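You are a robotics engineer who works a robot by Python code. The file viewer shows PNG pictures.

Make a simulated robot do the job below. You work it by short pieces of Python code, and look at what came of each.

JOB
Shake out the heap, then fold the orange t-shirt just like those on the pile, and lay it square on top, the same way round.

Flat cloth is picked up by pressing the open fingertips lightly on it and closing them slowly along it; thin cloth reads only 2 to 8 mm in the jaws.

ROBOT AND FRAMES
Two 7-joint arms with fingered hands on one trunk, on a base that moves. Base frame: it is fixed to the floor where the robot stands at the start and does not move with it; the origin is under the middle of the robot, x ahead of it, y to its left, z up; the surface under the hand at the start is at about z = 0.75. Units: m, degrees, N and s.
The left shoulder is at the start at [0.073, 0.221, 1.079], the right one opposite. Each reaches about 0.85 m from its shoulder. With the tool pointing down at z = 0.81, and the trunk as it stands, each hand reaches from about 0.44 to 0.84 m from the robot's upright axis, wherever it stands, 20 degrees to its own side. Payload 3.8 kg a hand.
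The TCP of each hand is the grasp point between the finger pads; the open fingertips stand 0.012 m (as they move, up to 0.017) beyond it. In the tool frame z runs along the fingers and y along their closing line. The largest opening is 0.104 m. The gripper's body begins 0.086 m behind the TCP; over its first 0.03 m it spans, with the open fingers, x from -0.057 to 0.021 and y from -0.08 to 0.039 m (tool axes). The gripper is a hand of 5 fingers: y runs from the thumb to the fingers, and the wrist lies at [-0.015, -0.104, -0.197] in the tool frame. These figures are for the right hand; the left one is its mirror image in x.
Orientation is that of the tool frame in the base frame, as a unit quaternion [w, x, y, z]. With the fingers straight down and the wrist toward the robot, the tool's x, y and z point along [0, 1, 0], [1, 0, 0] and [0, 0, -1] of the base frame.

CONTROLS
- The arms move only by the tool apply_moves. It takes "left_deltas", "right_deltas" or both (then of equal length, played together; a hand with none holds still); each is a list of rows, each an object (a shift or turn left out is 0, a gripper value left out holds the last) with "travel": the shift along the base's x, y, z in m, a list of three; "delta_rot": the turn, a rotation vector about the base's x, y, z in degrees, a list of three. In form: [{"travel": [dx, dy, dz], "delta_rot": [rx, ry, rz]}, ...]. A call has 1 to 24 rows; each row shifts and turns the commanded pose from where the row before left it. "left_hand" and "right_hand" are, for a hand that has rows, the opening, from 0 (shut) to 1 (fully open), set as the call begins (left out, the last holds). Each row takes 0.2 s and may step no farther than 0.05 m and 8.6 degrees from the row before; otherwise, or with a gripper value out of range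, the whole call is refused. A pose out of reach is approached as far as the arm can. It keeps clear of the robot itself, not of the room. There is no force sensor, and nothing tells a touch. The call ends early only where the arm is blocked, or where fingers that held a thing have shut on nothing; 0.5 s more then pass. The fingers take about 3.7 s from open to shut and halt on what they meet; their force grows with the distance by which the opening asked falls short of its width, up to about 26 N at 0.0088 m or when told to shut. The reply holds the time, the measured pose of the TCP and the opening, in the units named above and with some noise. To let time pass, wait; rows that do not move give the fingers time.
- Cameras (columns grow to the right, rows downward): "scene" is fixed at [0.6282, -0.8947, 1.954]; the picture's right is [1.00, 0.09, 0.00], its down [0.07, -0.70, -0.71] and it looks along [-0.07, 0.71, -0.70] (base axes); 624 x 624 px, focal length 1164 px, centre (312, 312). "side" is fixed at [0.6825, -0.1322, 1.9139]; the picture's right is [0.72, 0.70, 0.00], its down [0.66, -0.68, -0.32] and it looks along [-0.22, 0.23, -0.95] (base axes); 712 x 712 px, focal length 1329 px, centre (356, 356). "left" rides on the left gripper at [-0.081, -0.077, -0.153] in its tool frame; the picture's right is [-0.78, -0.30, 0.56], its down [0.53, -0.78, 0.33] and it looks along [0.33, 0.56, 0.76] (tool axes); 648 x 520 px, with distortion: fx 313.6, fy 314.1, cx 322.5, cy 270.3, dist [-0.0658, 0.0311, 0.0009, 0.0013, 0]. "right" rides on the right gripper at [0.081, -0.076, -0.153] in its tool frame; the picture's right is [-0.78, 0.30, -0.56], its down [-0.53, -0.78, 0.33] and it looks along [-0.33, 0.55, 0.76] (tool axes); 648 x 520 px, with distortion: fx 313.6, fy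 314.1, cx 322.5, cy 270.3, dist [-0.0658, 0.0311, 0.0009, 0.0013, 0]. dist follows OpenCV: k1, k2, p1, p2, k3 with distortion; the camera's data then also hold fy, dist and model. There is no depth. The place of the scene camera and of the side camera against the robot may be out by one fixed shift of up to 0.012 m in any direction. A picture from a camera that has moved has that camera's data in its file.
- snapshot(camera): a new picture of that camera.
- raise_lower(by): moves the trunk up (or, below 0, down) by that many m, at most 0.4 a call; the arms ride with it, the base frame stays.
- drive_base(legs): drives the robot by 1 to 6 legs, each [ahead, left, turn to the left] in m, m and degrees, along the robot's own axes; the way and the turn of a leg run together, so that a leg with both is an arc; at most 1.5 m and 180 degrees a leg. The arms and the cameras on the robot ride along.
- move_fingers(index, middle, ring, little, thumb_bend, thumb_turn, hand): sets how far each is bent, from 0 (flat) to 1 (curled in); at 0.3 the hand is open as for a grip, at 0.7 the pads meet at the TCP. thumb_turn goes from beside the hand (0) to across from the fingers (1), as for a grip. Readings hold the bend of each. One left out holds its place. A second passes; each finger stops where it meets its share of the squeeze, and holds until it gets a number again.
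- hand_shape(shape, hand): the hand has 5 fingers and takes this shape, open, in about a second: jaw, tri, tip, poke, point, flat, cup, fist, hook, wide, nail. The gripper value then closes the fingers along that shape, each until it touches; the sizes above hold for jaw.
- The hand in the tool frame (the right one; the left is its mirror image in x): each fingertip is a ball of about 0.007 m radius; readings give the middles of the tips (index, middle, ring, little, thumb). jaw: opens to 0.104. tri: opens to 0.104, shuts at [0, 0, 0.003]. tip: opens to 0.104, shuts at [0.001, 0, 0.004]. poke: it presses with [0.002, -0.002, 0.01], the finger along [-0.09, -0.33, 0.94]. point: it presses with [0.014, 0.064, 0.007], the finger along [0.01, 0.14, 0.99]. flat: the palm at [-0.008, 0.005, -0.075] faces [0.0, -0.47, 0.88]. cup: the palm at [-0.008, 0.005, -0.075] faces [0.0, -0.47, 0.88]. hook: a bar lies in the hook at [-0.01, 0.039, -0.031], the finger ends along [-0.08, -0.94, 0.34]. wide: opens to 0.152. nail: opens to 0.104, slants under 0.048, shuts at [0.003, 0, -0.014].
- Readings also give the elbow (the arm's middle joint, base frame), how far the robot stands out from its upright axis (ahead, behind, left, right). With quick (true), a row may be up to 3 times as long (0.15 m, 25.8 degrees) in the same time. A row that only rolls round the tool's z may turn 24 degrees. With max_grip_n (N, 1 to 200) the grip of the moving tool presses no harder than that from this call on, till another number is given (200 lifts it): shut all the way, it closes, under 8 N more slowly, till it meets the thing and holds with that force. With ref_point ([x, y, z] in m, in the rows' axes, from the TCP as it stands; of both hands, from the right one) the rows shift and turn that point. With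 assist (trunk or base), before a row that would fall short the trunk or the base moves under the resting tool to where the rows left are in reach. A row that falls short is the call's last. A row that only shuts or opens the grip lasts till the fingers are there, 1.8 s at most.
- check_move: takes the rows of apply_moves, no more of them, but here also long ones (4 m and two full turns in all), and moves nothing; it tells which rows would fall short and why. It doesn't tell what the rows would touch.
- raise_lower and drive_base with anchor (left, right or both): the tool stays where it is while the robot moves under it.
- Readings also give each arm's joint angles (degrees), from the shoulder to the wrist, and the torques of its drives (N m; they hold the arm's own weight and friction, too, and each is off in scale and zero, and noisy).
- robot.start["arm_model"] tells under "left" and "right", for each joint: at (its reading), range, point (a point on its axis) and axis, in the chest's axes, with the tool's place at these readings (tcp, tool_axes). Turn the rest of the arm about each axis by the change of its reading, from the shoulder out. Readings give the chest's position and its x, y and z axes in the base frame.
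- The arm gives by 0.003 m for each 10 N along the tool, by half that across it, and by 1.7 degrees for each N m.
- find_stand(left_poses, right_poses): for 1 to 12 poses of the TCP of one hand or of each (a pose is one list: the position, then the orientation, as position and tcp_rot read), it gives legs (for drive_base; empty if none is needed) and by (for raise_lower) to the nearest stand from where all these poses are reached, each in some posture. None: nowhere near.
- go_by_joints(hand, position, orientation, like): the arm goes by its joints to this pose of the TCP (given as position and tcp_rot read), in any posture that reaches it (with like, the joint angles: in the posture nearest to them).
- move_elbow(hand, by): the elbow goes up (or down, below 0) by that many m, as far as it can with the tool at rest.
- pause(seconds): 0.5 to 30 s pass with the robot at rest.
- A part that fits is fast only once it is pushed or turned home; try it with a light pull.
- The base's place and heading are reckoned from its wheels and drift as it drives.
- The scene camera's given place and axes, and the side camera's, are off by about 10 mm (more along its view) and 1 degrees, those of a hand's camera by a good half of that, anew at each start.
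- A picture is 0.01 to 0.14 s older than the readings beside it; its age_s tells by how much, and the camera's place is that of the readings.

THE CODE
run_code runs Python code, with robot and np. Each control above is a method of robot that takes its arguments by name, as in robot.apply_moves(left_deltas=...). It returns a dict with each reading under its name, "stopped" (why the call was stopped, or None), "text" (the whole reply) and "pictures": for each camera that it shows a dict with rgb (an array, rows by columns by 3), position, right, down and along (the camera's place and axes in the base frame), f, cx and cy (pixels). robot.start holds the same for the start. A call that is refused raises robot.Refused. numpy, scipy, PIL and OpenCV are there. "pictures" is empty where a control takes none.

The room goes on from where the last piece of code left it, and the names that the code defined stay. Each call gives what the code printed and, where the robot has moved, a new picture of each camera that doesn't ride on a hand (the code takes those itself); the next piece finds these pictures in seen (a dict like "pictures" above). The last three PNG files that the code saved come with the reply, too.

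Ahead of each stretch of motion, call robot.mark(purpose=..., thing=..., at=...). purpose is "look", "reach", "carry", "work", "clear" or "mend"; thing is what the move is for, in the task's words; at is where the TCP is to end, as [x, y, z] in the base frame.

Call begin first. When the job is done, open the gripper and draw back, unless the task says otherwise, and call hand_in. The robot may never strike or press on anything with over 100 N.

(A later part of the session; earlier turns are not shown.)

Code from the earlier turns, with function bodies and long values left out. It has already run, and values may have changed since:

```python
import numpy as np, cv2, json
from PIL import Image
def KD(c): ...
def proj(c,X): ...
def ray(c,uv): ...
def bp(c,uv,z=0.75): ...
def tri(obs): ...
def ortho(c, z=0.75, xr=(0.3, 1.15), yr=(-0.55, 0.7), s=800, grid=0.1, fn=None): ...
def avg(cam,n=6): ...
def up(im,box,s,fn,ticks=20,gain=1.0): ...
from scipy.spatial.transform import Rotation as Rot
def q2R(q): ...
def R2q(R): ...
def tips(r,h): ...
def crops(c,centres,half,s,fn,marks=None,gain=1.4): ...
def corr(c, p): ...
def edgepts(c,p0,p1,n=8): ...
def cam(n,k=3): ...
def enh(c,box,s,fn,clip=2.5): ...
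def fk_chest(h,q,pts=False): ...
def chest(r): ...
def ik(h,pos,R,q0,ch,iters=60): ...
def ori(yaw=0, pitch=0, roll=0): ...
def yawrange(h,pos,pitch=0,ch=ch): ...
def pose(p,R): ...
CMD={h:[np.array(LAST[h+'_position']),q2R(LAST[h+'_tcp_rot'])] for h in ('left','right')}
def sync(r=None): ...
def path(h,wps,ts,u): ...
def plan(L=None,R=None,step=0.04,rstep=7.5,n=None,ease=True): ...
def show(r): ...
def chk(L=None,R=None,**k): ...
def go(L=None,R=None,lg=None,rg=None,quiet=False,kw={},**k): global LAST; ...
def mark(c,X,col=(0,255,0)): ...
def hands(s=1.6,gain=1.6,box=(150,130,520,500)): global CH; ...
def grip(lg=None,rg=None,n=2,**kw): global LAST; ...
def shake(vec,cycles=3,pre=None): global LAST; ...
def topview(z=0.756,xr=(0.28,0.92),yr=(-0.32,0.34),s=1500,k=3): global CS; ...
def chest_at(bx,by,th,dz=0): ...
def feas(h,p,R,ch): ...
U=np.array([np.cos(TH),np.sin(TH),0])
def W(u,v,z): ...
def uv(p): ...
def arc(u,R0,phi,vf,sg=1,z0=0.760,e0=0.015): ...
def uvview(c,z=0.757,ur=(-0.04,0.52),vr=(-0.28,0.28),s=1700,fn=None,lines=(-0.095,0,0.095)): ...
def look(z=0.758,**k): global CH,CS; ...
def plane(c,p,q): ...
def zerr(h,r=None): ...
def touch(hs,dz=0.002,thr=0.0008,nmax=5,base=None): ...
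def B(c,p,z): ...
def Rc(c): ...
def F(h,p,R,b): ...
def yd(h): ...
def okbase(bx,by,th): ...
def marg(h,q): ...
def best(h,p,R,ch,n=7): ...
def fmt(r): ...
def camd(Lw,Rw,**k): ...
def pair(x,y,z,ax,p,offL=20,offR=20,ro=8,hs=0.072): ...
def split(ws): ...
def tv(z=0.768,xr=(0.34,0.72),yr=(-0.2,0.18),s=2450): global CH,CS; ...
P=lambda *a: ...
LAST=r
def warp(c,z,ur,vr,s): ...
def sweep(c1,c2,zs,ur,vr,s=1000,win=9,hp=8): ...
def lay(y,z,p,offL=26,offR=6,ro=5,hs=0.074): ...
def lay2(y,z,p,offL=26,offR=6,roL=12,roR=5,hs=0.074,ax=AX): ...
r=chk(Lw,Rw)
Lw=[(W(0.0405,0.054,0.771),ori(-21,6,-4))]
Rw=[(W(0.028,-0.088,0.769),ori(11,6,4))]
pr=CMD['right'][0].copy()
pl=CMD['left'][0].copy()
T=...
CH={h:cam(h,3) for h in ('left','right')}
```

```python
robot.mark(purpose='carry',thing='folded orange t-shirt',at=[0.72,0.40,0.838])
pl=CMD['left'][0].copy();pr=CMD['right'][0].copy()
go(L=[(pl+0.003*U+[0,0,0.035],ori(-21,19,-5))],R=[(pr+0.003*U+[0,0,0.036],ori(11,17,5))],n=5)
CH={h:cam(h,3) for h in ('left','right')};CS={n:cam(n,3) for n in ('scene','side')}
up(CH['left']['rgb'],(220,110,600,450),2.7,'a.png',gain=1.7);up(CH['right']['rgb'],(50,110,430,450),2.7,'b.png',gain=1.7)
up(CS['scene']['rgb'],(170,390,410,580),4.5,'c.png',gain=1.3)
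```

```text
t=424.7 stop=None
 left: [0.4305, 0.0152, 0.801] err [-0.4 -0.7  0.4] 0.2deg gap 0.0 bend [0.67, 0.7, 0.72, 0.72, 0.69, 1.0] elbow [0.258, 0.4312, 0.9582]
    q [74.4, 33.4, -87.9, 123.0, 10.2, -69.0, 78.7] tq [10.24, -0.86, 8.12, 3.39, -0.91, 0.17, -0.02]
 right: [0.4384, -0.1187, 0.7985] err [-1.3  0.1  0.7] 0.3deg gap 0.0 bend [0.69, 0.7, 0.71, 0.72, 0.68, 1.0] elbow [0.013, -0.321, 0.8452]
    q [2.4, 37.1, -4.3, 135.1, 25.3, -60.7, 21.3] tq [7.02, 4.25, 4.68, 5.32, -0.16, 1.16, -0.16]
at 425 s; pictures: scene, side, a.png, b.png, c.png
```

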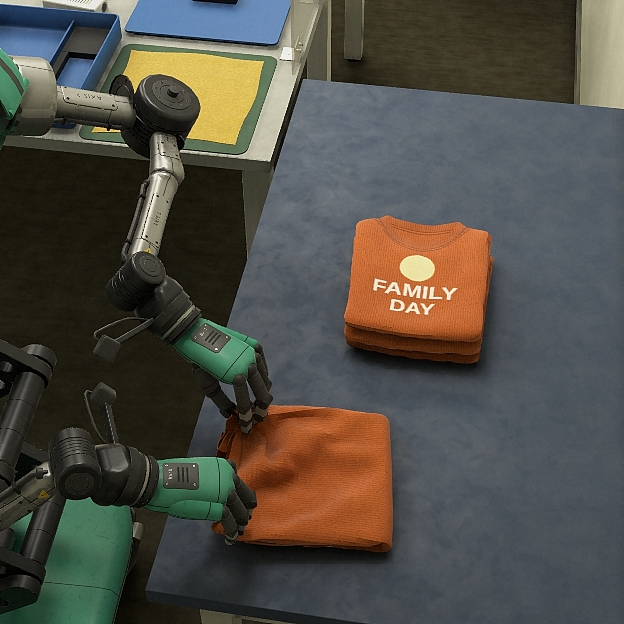

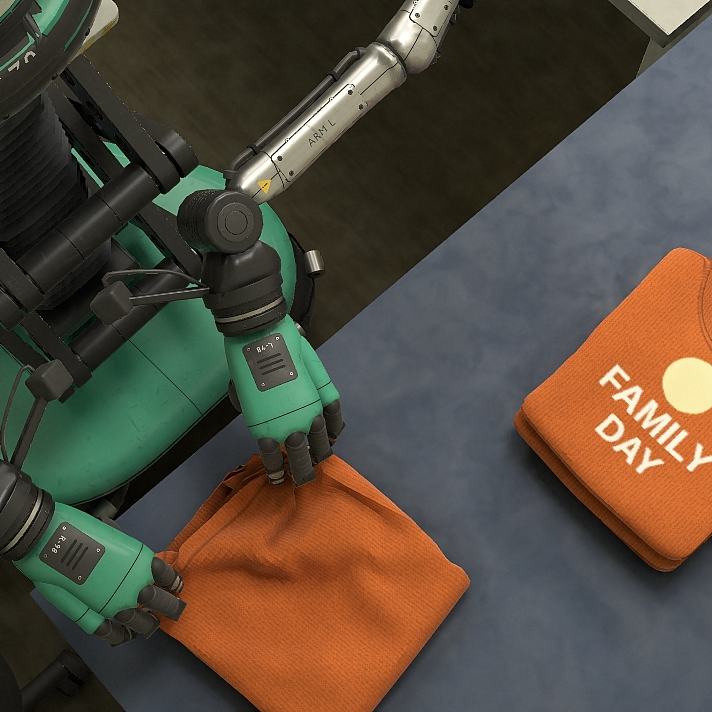

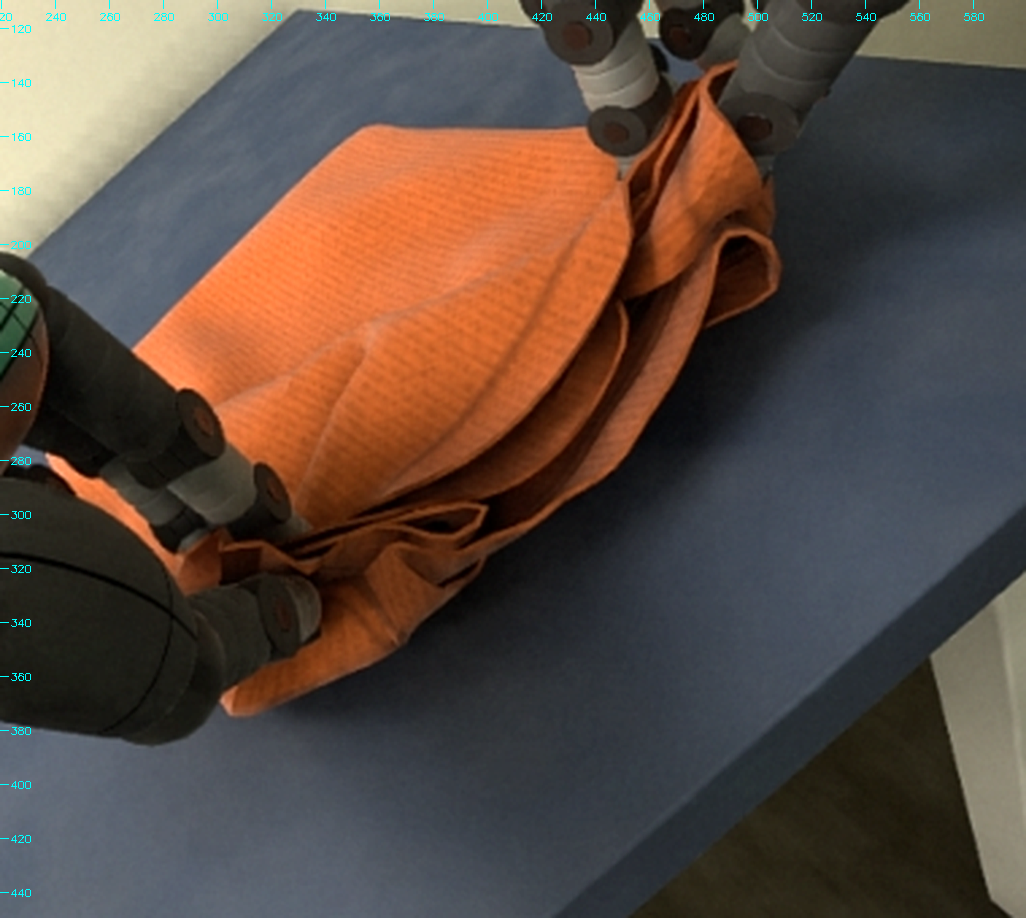

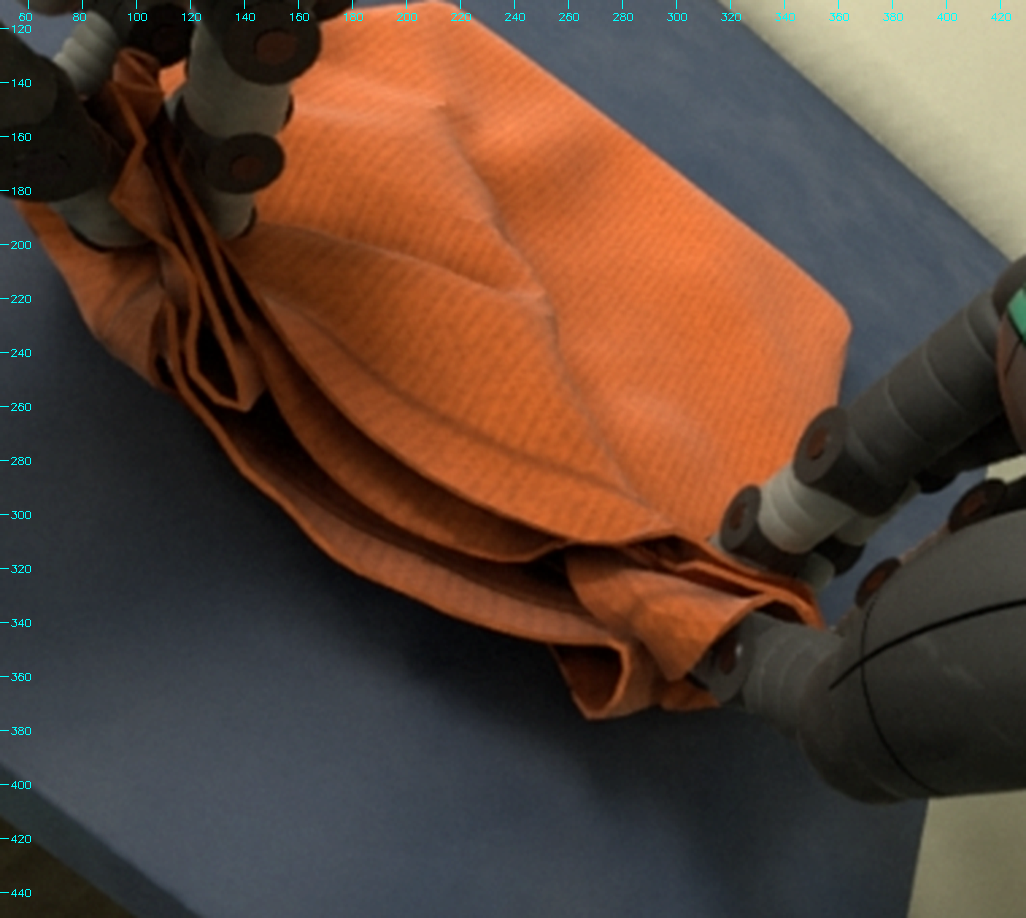

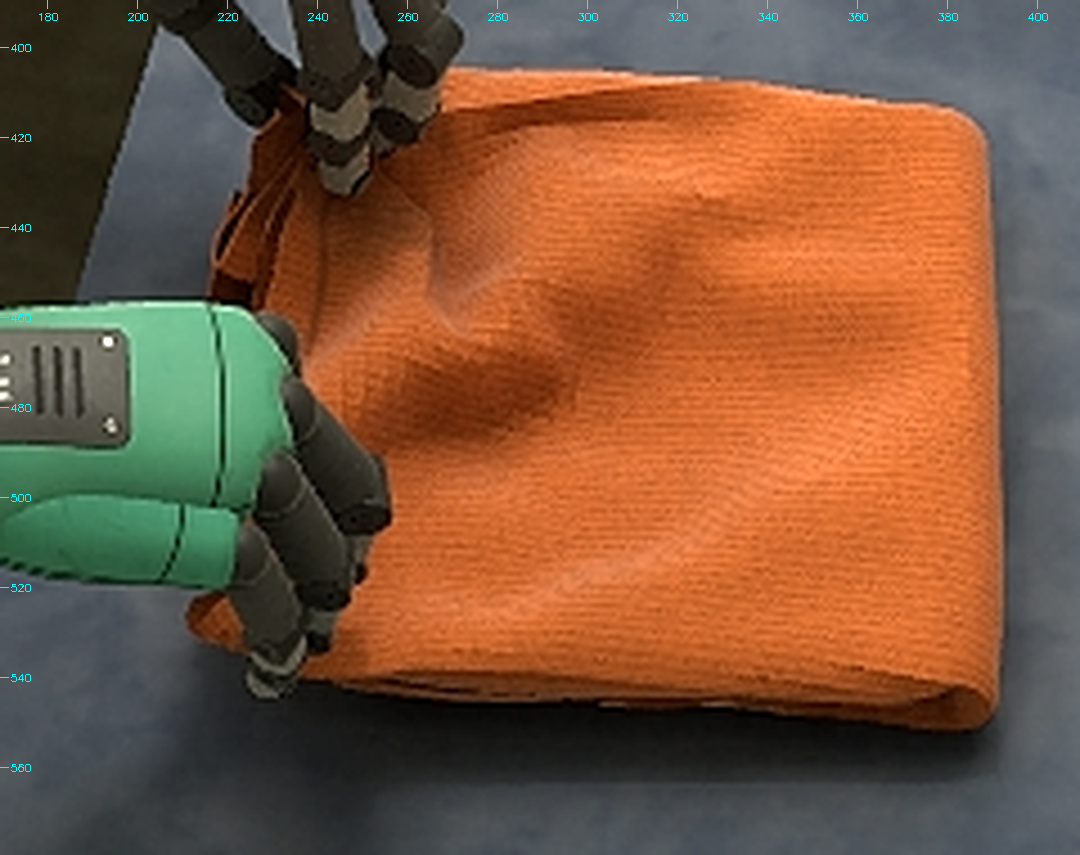

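```python
print(uv(CMD['left'][0]),uv(CMD['right'][0]))
Lw=[(W(0.085,0.049,0.875),ori(-21,14,-7))];Rw=[(W(0.075,-0.091,0.875),ori(11,13,6))]
print(camd(Lw,Rw,n=5).round(3))
go(Lw,Rw,n=5)
CH={h:cam(h,3) for h in ('left','right')};CS={n:cam(n,3) for n in ('scene','side')}
up(CH['left']['rgb'],(220,80,600,470),2.5,'a.png',gain=1.7);up(CH['right']['rgb'],(50,80,430,470),2.5,'b.png',gain=1.7)
up(CS['scene']['rgb'],(170,340,430,580),4,'c.png',gain=1.3)
```

```text
(0.0557, 0.0471) (0.044, -0.0875)
[0.076 0.077 0.079 0.08  0.082 0.083]
t=426.1 stop=None
 left: [0.459, 0.0218, 0.8751] err [-0.6 -0.5  0.1] 0.4deg gap 0.0 bend [0.67, 0.7, 0.72, 0.72, 0.69, 1.0] elbow [0.2749, 0.434, 1.0031]
    q [84.1, 34.1, -80.0, 120.9, 32.0, -69.5, 71.1] tq [11.39, -0.55, 8.77, 1.79, -0.87, 0.29, -0.04]
 right: [0.4698, -0.1175, 0.8754] err [-1.1  0.1  0.4] 0.3deg gap 0.0 bend [0.69, 0.7, 0.71, 0.72, 0.68, 1.0] elbow [0.1011, -0.325, 0.859]
    q [24.2, 38.2, -7.1, 131.3, 36.3, -78.8, 23.1] tq [10.08, 4.3, 4.85, 3.87, -0.2, 0.96, -0.13]
at 430 s; pictures: scene, side, a.png, b.png, c.png
```

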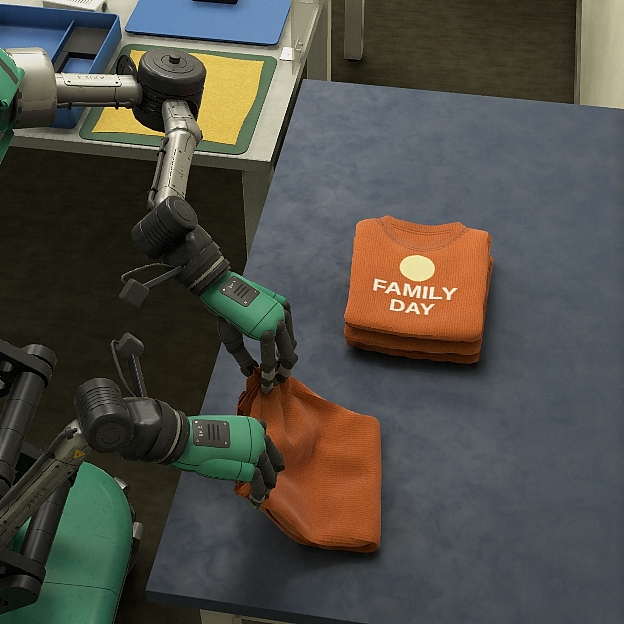

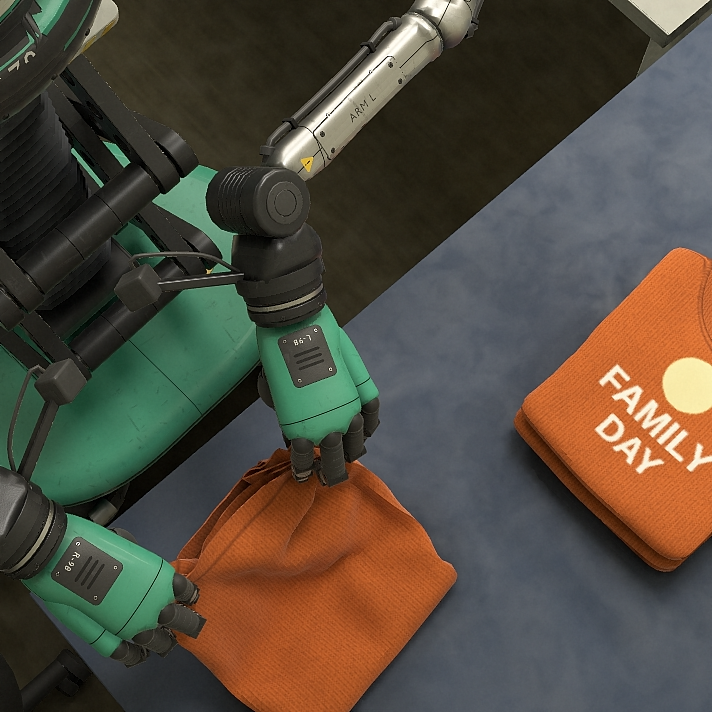

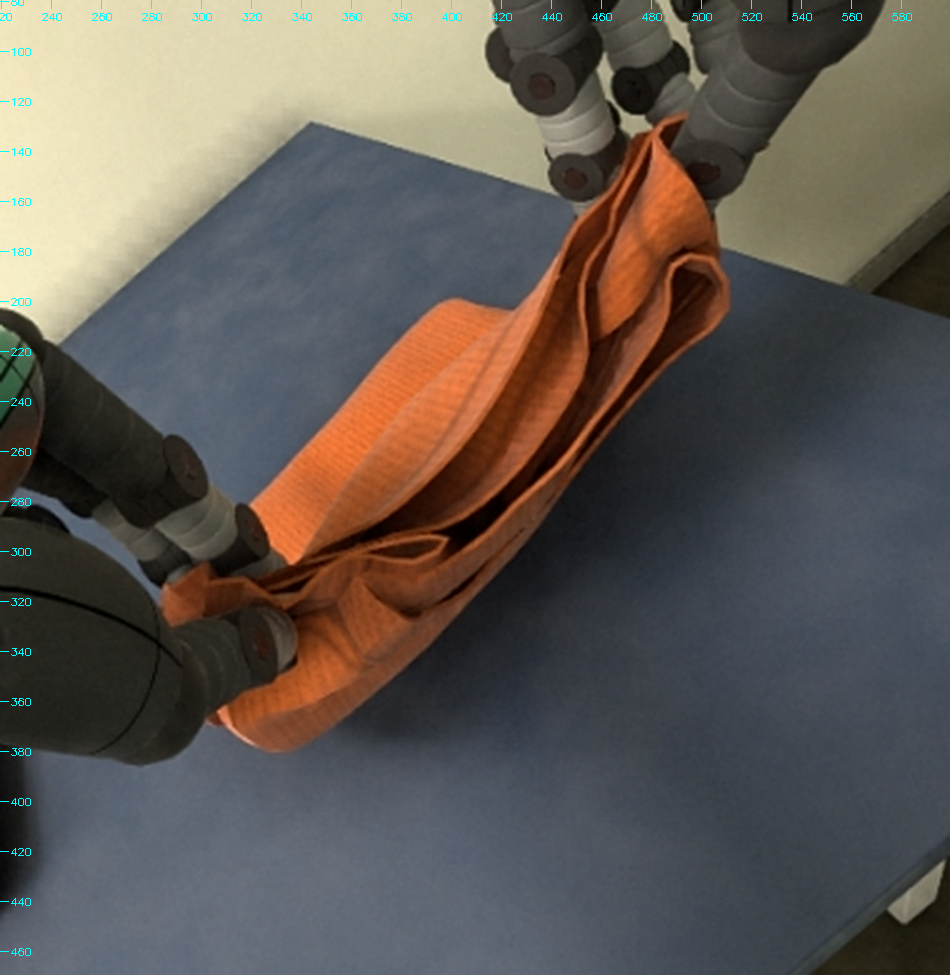

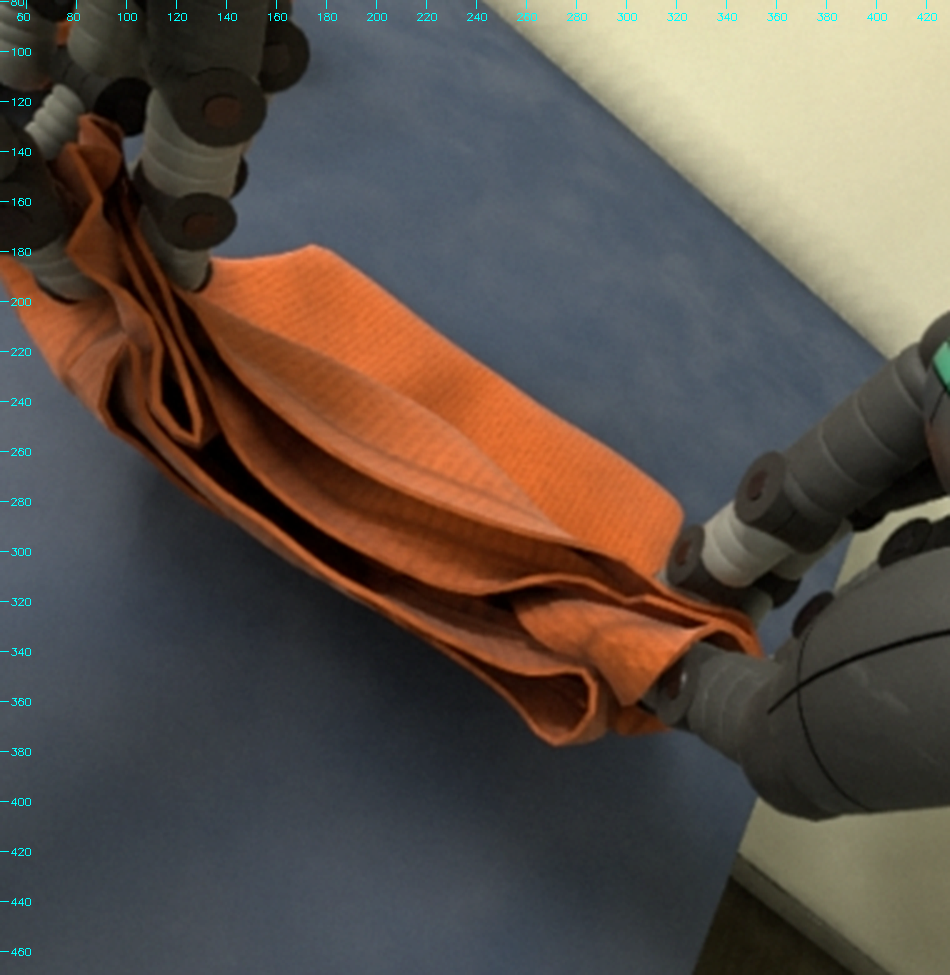

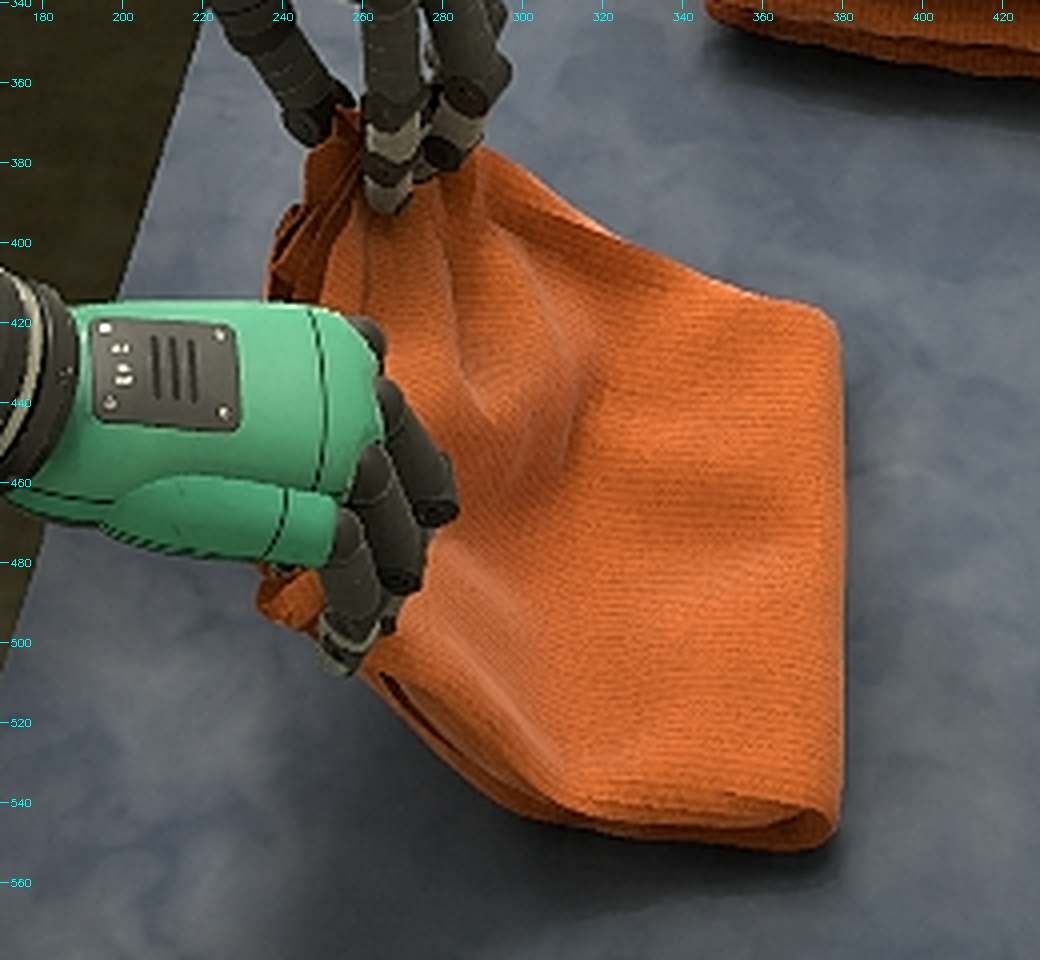

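```python
keys3=[dict(y=0.18,z=1.025,p=6,roL=14,offL=29,hs=0.07),dict(y=0.23,z=0.995,p=0,roL=13,offL=28,hs=0.07),dict(y=0.30,z=0.94,p=-10,roL=11,hs=0.07),dict(y=0.395,z=0.838,p=-20,roL=9,hs=0.07)]
for (bx,by,th) in [(0.11,0.14,28),(0.11,0.17,28),(0.11,0.2,28),(0.11,0.14,32),(0.11,0.17,32),(0.10,0.16,35),(0.12,0.2,22)]:
    for dz in (0.08,0.12):
        if not okbase(bx,by,th): print(bx,by,th,'base no');break
        ch=chest_at(bx,by,th,dz);row=[]
        for k in keys3:
            l,r_=lay2(**k);row+=[fmt(best('left',*l,ch,5)),fmt(best('right',*r_,ch,3))]
        print(bx,by,th,dz,' L:',row[0::2],' R:',row[1::2])
```

```text
0.11 0.14 28 0.08  L: ['6/-109', '6/-109', '18/-97', '36/-79']  R: ['44/-71', '45/-70', '43/-72', '20/-73']
0.11 0.14 28 0.12  L: ['5/-110', '7/-108', '19/-96', '39/-76']  R: ['46/-67', '50/-65', '47/-68', '--']
0.11 0.17 28 0.08  L: ['6/-109', '4/-111', '16/-99', '34/-81']  R: ['43/-72', '45/-70', '43/-72', '36/-71']
0.11 0.17 28 0.12  L: ['6/-109', '5/-110', '18/-97', '37/-78']  R: ['44/-68', '49/-66', '47/-68', '32/-68']
0.11 0.2 28 0.08  L: ['--', '5/-110', '14/-101', '32/-83']  R: ['41/-74', '44/-71', '43/-72', '43/-71']
0.11 0.2 28 0.12  L: ['--', '5/-110', '16/-99', '35/-80']  R: ['41/-69', '48/-67', '47/-68', '41/-67']
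0.11 0.14 32 0.08  L: ['6/-109', '8/-107', '19/-96', '36/-79']  R: ['44/-70', '46/-69', '44/-71', '36/-71']
0.11 0.14 32 0.12  L: ['6/-109', '9/-106', '21/-94', '40/-75']  R: ['44/-66', '51/-64', '48/-67', '30/-68']
0.11 0.17 32 0.08  L: ['4/-108', '6/-109', '17/-98', '35/-80']  R: ['42/-71', '45/-70', '44/-71', '45/-70']
0.11 0.17 32 0.12  L: ['3/-108', '7/-108', '19/-96', '38/-77']  R: ['42/-67', '50/-65', '48/-67', '42/-67']
0.1 0.16 35 0.08  L: ['--', '10/-105', '20/-95', '36/-78']  R: ['41/-71', '45/-70', '44/-71', '45/-70']
0.1 0.16 35 0.12  L: ['--', '11/-104', '22/-93', '35/-75']  R: ['42/-73', '49/-65', '48/-67', '43/-68']
0.12 0.2 22 0.08  L: ['5/-110', '5/-110', '11/-104', '31/-84']  R: ['41/-73', '43/-72', '42/-73', '32/-72']
0.12 0.2 22 0.12  L: ['5/-110', '5/-110', '13/-102', '34/-81']  R: ['44/-70', '48/-67', '46/-69', '28/-69']
at 430 s; pictures: none, as the robot has not moved
```

```python
for (bx,by,th,dz) in [(0.11,0.14,32,0.10),(0.11,0.16,30,0.10)]:
    ch=chest_at(bx,by,th,dz)
    for p,roL,offL in [(6,14,29),(16,14,29),(16,22,29),(25,14,29),(25,22,29),(6,25,29),(16,14,38),(16,22,38)]:
        row=[]
        for y,z in ((0.18,1.025),(0.23,0.995)):
            l,r_=lay2(y,z,p,offL=offL,roL=roL,hs=0.07);b=best('left',*l,ch,5);row.append(None if b is None else (int(b[0]),b[1].round(0).astype(int).tolist()))
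        print((bx,by,th,dz),(p,roL,offL),row)
```

```text
(0.11, 0.14, 32, 0.1) (6, 14, 29) [(6, [107, -14, -89, 93, 53, -109, 130]), (6, [99, -5, -89, 100, 44, -109, 126])]
(0.11, 0.14, 32, 0.1) (16, 14, 29) [(4, [114, -18, -96, 93, 54, -109, 135]), (5, [106, -9, -97, 100, 44, -109, 133])]
(0.11, 0.14, 32, 0.1) (16, 22, 29) [(6, [110, -14, -96, 100, 45, -108, 140]), (6, [44, -15, -65, 106, -33, -109, 81])]
(0.11, 0.14, 32, 0.1) (25, 14, 29) [None, (5, [113, -14, -105, 99, 46, -110, 138])]
(0.11, 0.14, 32, 0.1) (25, 22, 29) [(4, [114, -18, -101, 99, 44, -111, 142]), (6, [46, -12, -71, 106, -38, -108, 83])]
(0.11, 0.14, 32, 0.1) (6, 25, 29) [(6, [98, -9, -87, 103, 39, -109, 134]), (7, [89, 0, -85, 108, 29, -108, 128])]
(0.11, 0.14, 32, 0.1) (16, 14, 38) [(7, [108, -13, -93, 100, 44, -107, 126]), (7, [97, -3, -92, 106, 32, -108, 121])]
(0.11, 0.14, 32, 0.1) (16, 22, 38) [(8, [102, -8, -92, 106, 34, -106, 128]), (8, [86, 1, -87, 111, 17, -107, 116])]
(0.11, 0.16, 30, 0.1) (6, 14, 29) [(6, [109, -16, -90, 92, 55, -109, 133]), (5, [100, -6, -89, 99, 45, -110, 129])]
(0.11, 0.16, 30, 0.1) (16, 14, 29) [(3, [112, -20, -95, 91, 52, -112, 135]), (5, [109, -11, -99, 99, 48, -109, 136])]
(0.11, 0.16, 30, 0.1) (16, 22, 29) [(6, [112, -16, -96, 98, 48, -109, 142]), (5, [103, -7, -97, 105, 38, -109, 138])]
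(0.11, 0.16, 30, 0.1) (25, 14, 29) [None, (4, [115, -16, -105, 98, 49, -110, 141])]
(0.11, 0.16, 30, 0.1) (25, 22, 29) [None, (6, [44, -14, -71, 104, -42, -109, 82])]
(0.11, 0.16, 30, 0.1) (6, 25, 29) [(6, [102, -10, -88, 101, 42, -109, 138]), (6, [91, -1, -87, 108, 31, -109, 132])]
(0.11, 0.16, 30, 0.1) (16, 14, 38) [(7, [110, -15, -94, 98, 47, -108, 129]), (6, [101, -5, -95, 105, 37, -108, 125])]
(0.11, 0.16, 30, 0.1) (16, 22, 38) [(7, [103, -10, -92, 105, 36, -108, 131]), (7, [90, 0, -90, 111, 22, -108, 122])]
at 430 s; pictures: none, as the robot has not moved
```

```python
Lw=[(W(0.125,0.045,0.925),ori(-20,10,-8)),(W(0.14,0.043,0.96),ori(-20,8,-9))];Rw=[(W(0.117,-0.095,0.925),ori(12,9,6)),(W(0.132,-0.097,0.96),ori(12,6,6))]
r=chk(Lw,Rw)
if 'every row is in reach' in r['text']:
    go(Lw,Rw,n=5,quiet=True)
    r=robot.raise_lower(by=0.10);LAST=r;sync(r);show(r)
    print([l for l in r['text'].split('\n') if 'chest' in l or 'trunk' in l or 'stands' in l])
    CH={h:cam(h,2) for h in ('left','right')};CS={n:cam(n,3) for n in ('scene','side')}
    up(CH['left']['rgb'],(220,80,600,470),2.2,'a.png',gain=1.7);up(CH['right']['rgb'],(50,80,430,470),2.2,'b.png',gain=1.7)
    up(CS['scene']['rgb'],(170,220,430,560),3,'c.png',gain=1.3)
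```

```text
3 rows: every row is in reach
left fingertips at the last pose, as now bent (base frame): [[0.518, 0.016, 0.957], [0.525, 0.031, 0.955], [0.524, 0.049, 0.955], [0.53, 0.064, 0.965], [0.506, 0.025, 0.956]]
right fingertips at the last pose, as now bent (base frame): [[0.53, -0.107, 0.956], [0.534, -0.122, 0.956], [0.533, -0.141, 0.957], [0.536, -0.158, 0.968], [0.516, -0.116, 0.956]]
t=433.1 stop=None
 left: [0.5148, 0.0245, 1.0585] err [0. 0. 0.] 0.0deg gap 0.0 bend [0.67, 0.7, 0.72, 0.72, 0.69, 1.0] elbow [0.2569, 0.3608, 1.0799]
    q [69.2, 17.7, -51.2, 97.3, 41.1, -80.8, 42.2] tq [13.86, -1.35, 7.89, 3.29, -0.45, 0.63, -0.02]
 right: [0.5281, -0.1149, 1.0579] err [0. 0. 0.] 0.0deg gap 0.0 bend [0.69, 0.7, 0.71, 0.72, 0.68, 1.0] elbow [0.1891, -0.2941, 1.0301]
    q [50.4, 31.9, -18.9, 105.0, 43.3, -90.5, 19.0] tq [16.01, 2.54, 5.5, 3.7, -0.24, 0.83, -0.06]
['trunk travel left (down, up): [-0.266, 0.191]', 'stands out: [0.62, 0.38, 0.36, 0.44]', 'chest position: [-0.0463, 0.0743, 1.1939]', 'chest axes: [[0.9952, -0.0036, -0.0977], [0.0036, 1.0, 0.0002], [0.0977, -0.0005, 0.9952]]']
at 434 s; pictures: scene, side, a.png, b.png, c.png
```

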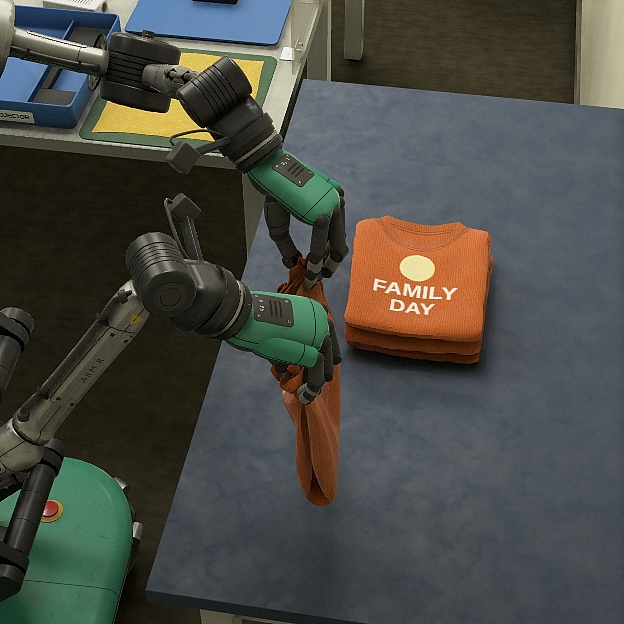

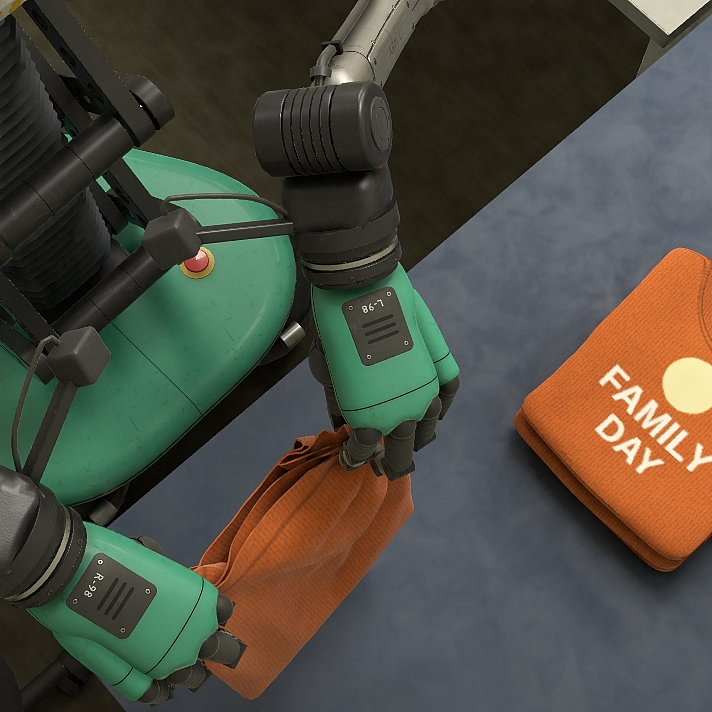

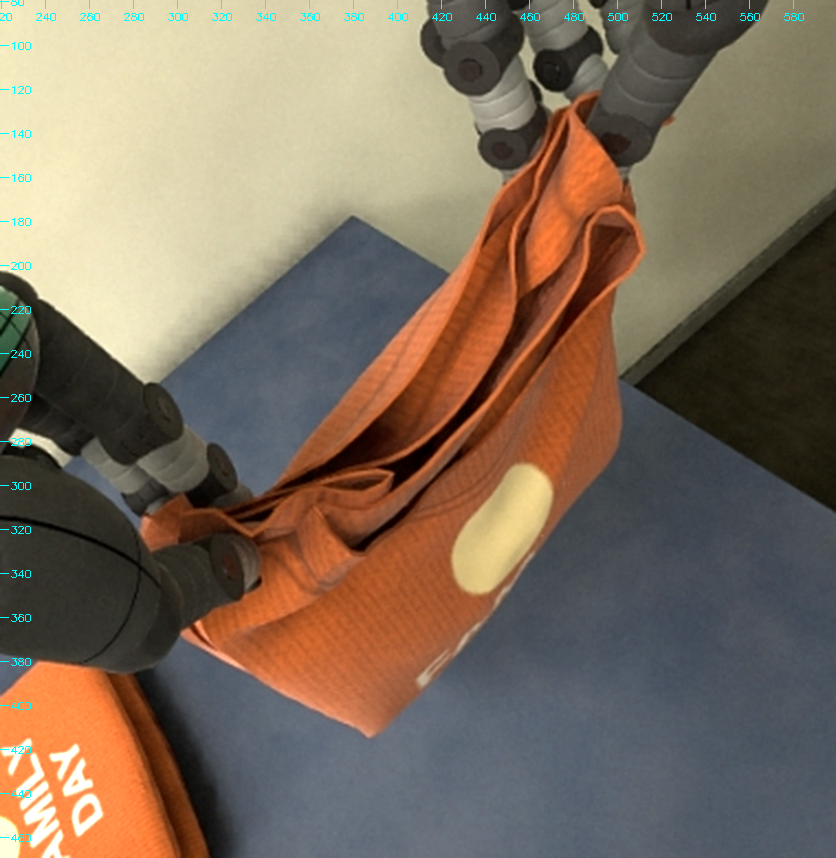

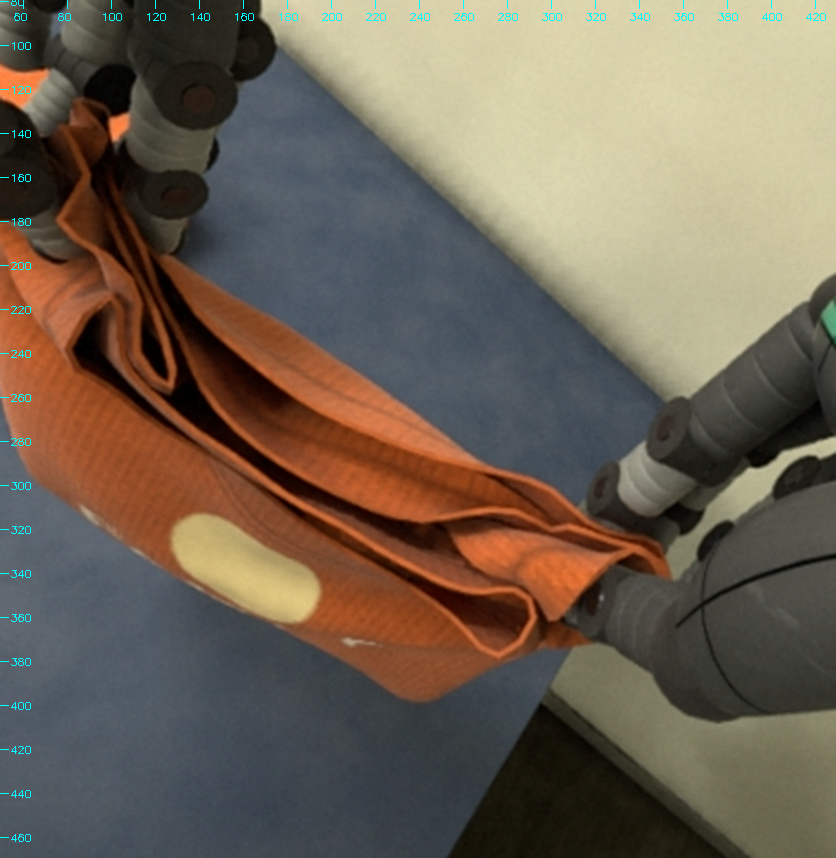

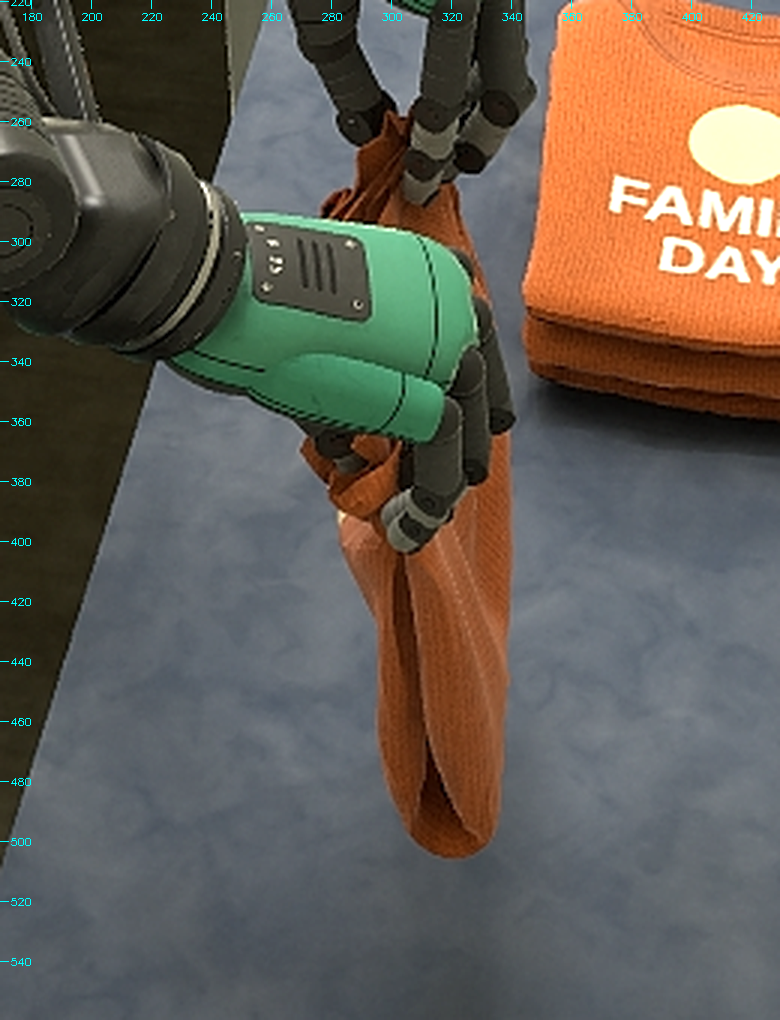

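```python
X,e=tri([(CS['scene'],(321,505)),(CS['side'],(251,698))]);print('right bottom',X.round(3),uv(X),e)
print('left bottom',B(CS['side'],(413,512),X[2]).round(3),uv(B(CS['side'],(413,512),X[2]).ravel()))
print(uv(CMD['left'][0]),uv(CMD['right'][0]))
print([k for k in LAST.keys()])
bx0,by0,th0=LAST['robot x, y, heading'];cp=np.array(LAST['chest position']);cR=np.array(LAST['chest axes']).T
Rz0=Rot.from_euler('z',th0,degrees=True).as_matrix();ch1=(Rz0.T@(cp-[bx0,by0,0]),Rz0.T@cR);print(ch1)
def chest2(bx,by,th):
    Rz=Rot.from_euler('z',th,degrees=True).as_matrix();return Rz@ch1[0]+[bx,by,0],Rz@ch1[1]
for h in ('left','right'):
    q,e,el=ik(h,*CMD[h],LAST[h+'_joint angles'],chest2(bx0,by0,th0));print(q.round(0),e,el.round(3),LAST[h+'_elbow'])
for (bx,by,th) in [(0.11,0.14,32),(0.11,0.17,32),(0.11,0.2,32),(0.11,0.14,36),(0.11,0.17,36),(0.11,0.2,36),(0.11,0.14,40),(0.11,0.17,40),(0.115,0.2,26)]:
    if not okbase(bx,by,th): print(bx,by,th,'base no');continue
    ch=chest2(bx,by,th);row=[]
    for k in keys3:
        l,r_=lay2(**k);a=best('left',*l,ch,5);b=best('right',*r_,ch,3);row+=['--' if a is None else f'{a[1][1]:.0f}/{a[1][5]:.0f}','--' if b is None else f'{b[1][3]:.0f}']
    print(bx,by,th,' L j2/j6:',row[0::2],' R j4:',row[1::2])
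```

```text
right bottom [ 0.554 -0.132  0.848] (0.1546, -0.1178) [0.0057, 0.0057]
left bottom [0.549 0.06  0.848] (0.1794, 0.0729)
(0.1399, 0.0428) (0.1319, -0.097)
['stopped', 'text', 'time', 'left_position', 'left_tcp_rot', 'left_finger_gap', 'left_shape', 'left_bend', 'left_fingertips', 'left_joint angles', 'left_joint torques', 'left_elbow', 'right_position', 'right_tcp_rot', 'right_finger_gap', 'right_shape', 'right_bend', 'right_fingertips', 'right_joint angles', 'right_joint torques', 'right_elbow', 'trunk travel left (down, up)', 'robot x, y, heading', 'stands out', 'chest position', 'chest axes', 'pictures']
(array([-0.00629507, -0.00142198,  1.1939    ]), array([[ 9.95206503e-01,  1.09326652e-04,  9.77011501e-02],
       [-1.26081779e-04,  1.00000647e+00, -1.58960311e-04],
       [-9.77000000e-02,  2.00000000e-04,  9.95200000e-01]]))
[ 69.  18. -51.  97.  41. -81.  42.] 3.91753941677671e-06 [0.258 0.361 1.08 ] [0.2569, 0.3608, 1.0799]
[ 50.  32. -19. 105.  43. -90.  19.] 1.8534734720484192e-06 [ 0.19  -0.294  1.03 ] [0.1891, -0.2941, 1.0301]
0.11 0.14 32  L j2/j6: ['-13/-106', '-4/-100', '7/-89', '16/-72']  R j4: ['84', '79', '64', '--']
0.11 0.17 32  L j2/j6: ['-19/-107', '-9/-101', '3/-90', '13/-74']  R j4: ['86', '82', '69', '--']
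0.11 0.2 32  L j2/j6: ['--', '-14/-102', '-2/-92', '10/-75']  R j4: ['86', '84', '73', '34']
0.11 0.14 36  L j2/j6: ['-18/-104', '-8/-98', '2/-87', '10/-71']  R j4: ['88', '84', '69', '--']
0.11 0.17 36  L j2/j6: ['--', '-13/-99', '-2/-89', '7/-73']  R j4: ['89', '86', '74', '33']
0.11 0.2 36  L j2/j6: ['--', '-19/-100', '-7/-90', '4/-74']  R j4: ['90', '88', '78', '46']
0.11 0.14 40  L j2/j6: ['--', '-13/-96', '-3/-86', '4/-70']  R j4: ['92', '88', '75', '30']
0.11 0.17 40  L j2/j6: ['--', '-18/-97', '-7/-87', '1/-72']  R j4: ['93', '90', '79', '44']
0.115 0.2 26  L j2/j6: ['-18/-109', '-8/-105', '6/-94', '19/-77']  R j4: ['82', '79', '66', '--']
at 434 s; pictures: none, as the robot has not moved
```

```python
keys4=[dict(y=0.155,z=1.035,p=0,roL=22,roR=-3,offL=33,offR=4,hs=0.07),dict(y=0.25,z=0.985,p=-6,roL=20,roR=-3,offL=30,offR=4,hs=0.07),dict(y=0.32,z=0.925,p=-14,roL=18,roR=-3,offL=28,offR=4,hs=0.07),dict(y=0.395,z=0.838,p=-20,roL=17,roR=-3,offL=28,offR=4,hs=0.07)]
for k in keys4:
    l,r_=lay2(**k);print(np.linalg.norm(l[0]+l[1]@[-0.081,-0.077,-0.153]-r_[0]-r_[1]@[0.081,-0.076,-0.153]).round(3),end=' ')
print()
for (bx,by,th) in [(0.11,0.12,32),(0.11,0.14,32),(0.11,0.16,32),(0.11,0.12,36),(0.11,0.14,36),(0.11,0.16,36),(0.11,0.12,40),(0.11,0.16,28)]:
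    if not okbase(bx,by,th): print(bx,by,th,'base no');continue
    ch=chest2(bx,by,th);row=[]
    for k in keys4:
        l,r_=lay2(**k);a=best('left',*l,ch,5);b=best('right',*r_,ch,3);row+=['--' if a is None else f'{a[1][1]:.0f}/{a[1][5]:.0f}','--' if b is None else f'{b[1][3]:.0f}']
    print(bx,by,th,' L j2/j6:',row[0::2],' R j4:',row[1::2])
```

```text
0.087 0.068 0.048 0.037 
0.11 0.12 32  L j2/j6: ['-6/-97', '9/-89', '18/-78', '23/-65']  R j4: ['93', '81', '62', '--']
0.11 0.14 32  L j2/j6: ['-10/-98', '6/-90', '15/-80', '21/-66']  R j4: ['94', '84', '67', '18']
0.11 0.16 32  L j2/j6: ['-13/-98', '2/-91', '13/-81', '19/-67']  R j4: ['95', '86', '71', '35']
0.11 0.12 36  L j2/j6: ['-10/-95', '4/-87', '13/-77', '17/-64']  R j4: ['96', '86', '68', '23']
0.11 0.14 36  L j2/j6: ['-14/-96', '1/-88', '10/-78', '15/-65']  R j4: ['97', '88', '73', '37']
0.11 0.16 36  L j2/j6: ['-17/-96', '-2/-89', '7/-79', '14/-66']  R j4: ['98', '91', '76', '46']
0.11 0.12 40  L j2/j6: ['-14/-93', '-0/-85', '7/-75', '11/-63']  R j4: ['100', '90', '74', '39']
0.11 0.16 28  L j2/j6: ['-9/-100', '7/-93', '18/-82', '25/-68']  R j4: ['91', '82', '65', '--']
at 434 s; pictures: none, as the robot has not moved
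```

```python
def leg_to(tx,ty,tth):
    bx,by,th=LAST['robot x, y, heading'];a=np.radians(th);d=np.array([[np.cos(a),np.sin(a)],[-np.sin(a),np.cos(a)]])@[tx-bx,ty-by]
    t=np.radians(tth-th)
    if abs(t)<1e-6: return [float(d[0]),float(d[1]),0.0]
    Vm=np.array([[np.sin(t)/t,-(1-np.cos(t))/t],[(1-np.cos(t))/t,np.sin(t)/t]]);s=np.linalg.solve(Vm,d)
    return [float(s[0]),float(s[1]),float(tth-th)]
lg=leg_to(0.105,0.15,36);print(lg)
robot.mark(purpose='carry',thing='folded orange t-shirt (onto the pile)',at=[0.715,0.395,0.838])
r=robot.drive_base(legs=[lg]);LAST=r;sync(r);show(r)
print(r['robot x, y, heading'],r['chest position'],r['stopped'])
CH={h:cam(h,2) for h in ('left','right')};CS={n:cam(n,3) for n in ('scene','side')}
Image.fromarray(np.clip(np.hstack([CH['left']['rgb'],CH['right']['rgb']])*1.3,0,255).astype(np.uint8)).save('c.png')
```

```text
[0.16352407976611757, 0.0265765925171349, 36.2]
t=436.4 stop=None
 left: [0.5755, 0.4392, 1.0605] err [0. 0. 0.] 0.0deg gap 0.0 bend [0.67, 0.7, 0.71, 0.72, 0.69, 1.0] elbow [0.1702, 0.5579, 1.0811]
    q [69.4, 17.6, -51.4, 97.3, 41.1, -81.0, 42.2] tq [13.92, -1.09, 7.46, 3.14, -0.61, 0.61, 0.03]
 right: [0.6689, 0.3354, 1.0607] err [0. 0. 0.] 0.0deg gap 0.0 bend [0.68, 0.7, 0.72, 0.72, 0.68, 1.0] elbow [0.505, -0.0081, 1.0309]
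    q [50.5, 32.0, -18.9, 105.2, 43.2, -90.7, 19.1] tq [15.2, 2.26, 4.93, 3.74, -0.13, 1.08, -0.09]
[0.0978, 0.1476, 36.5] [0.0952, 0.1453, 1.1939] None
at 438 s; pictures: scene, side, c.png
```

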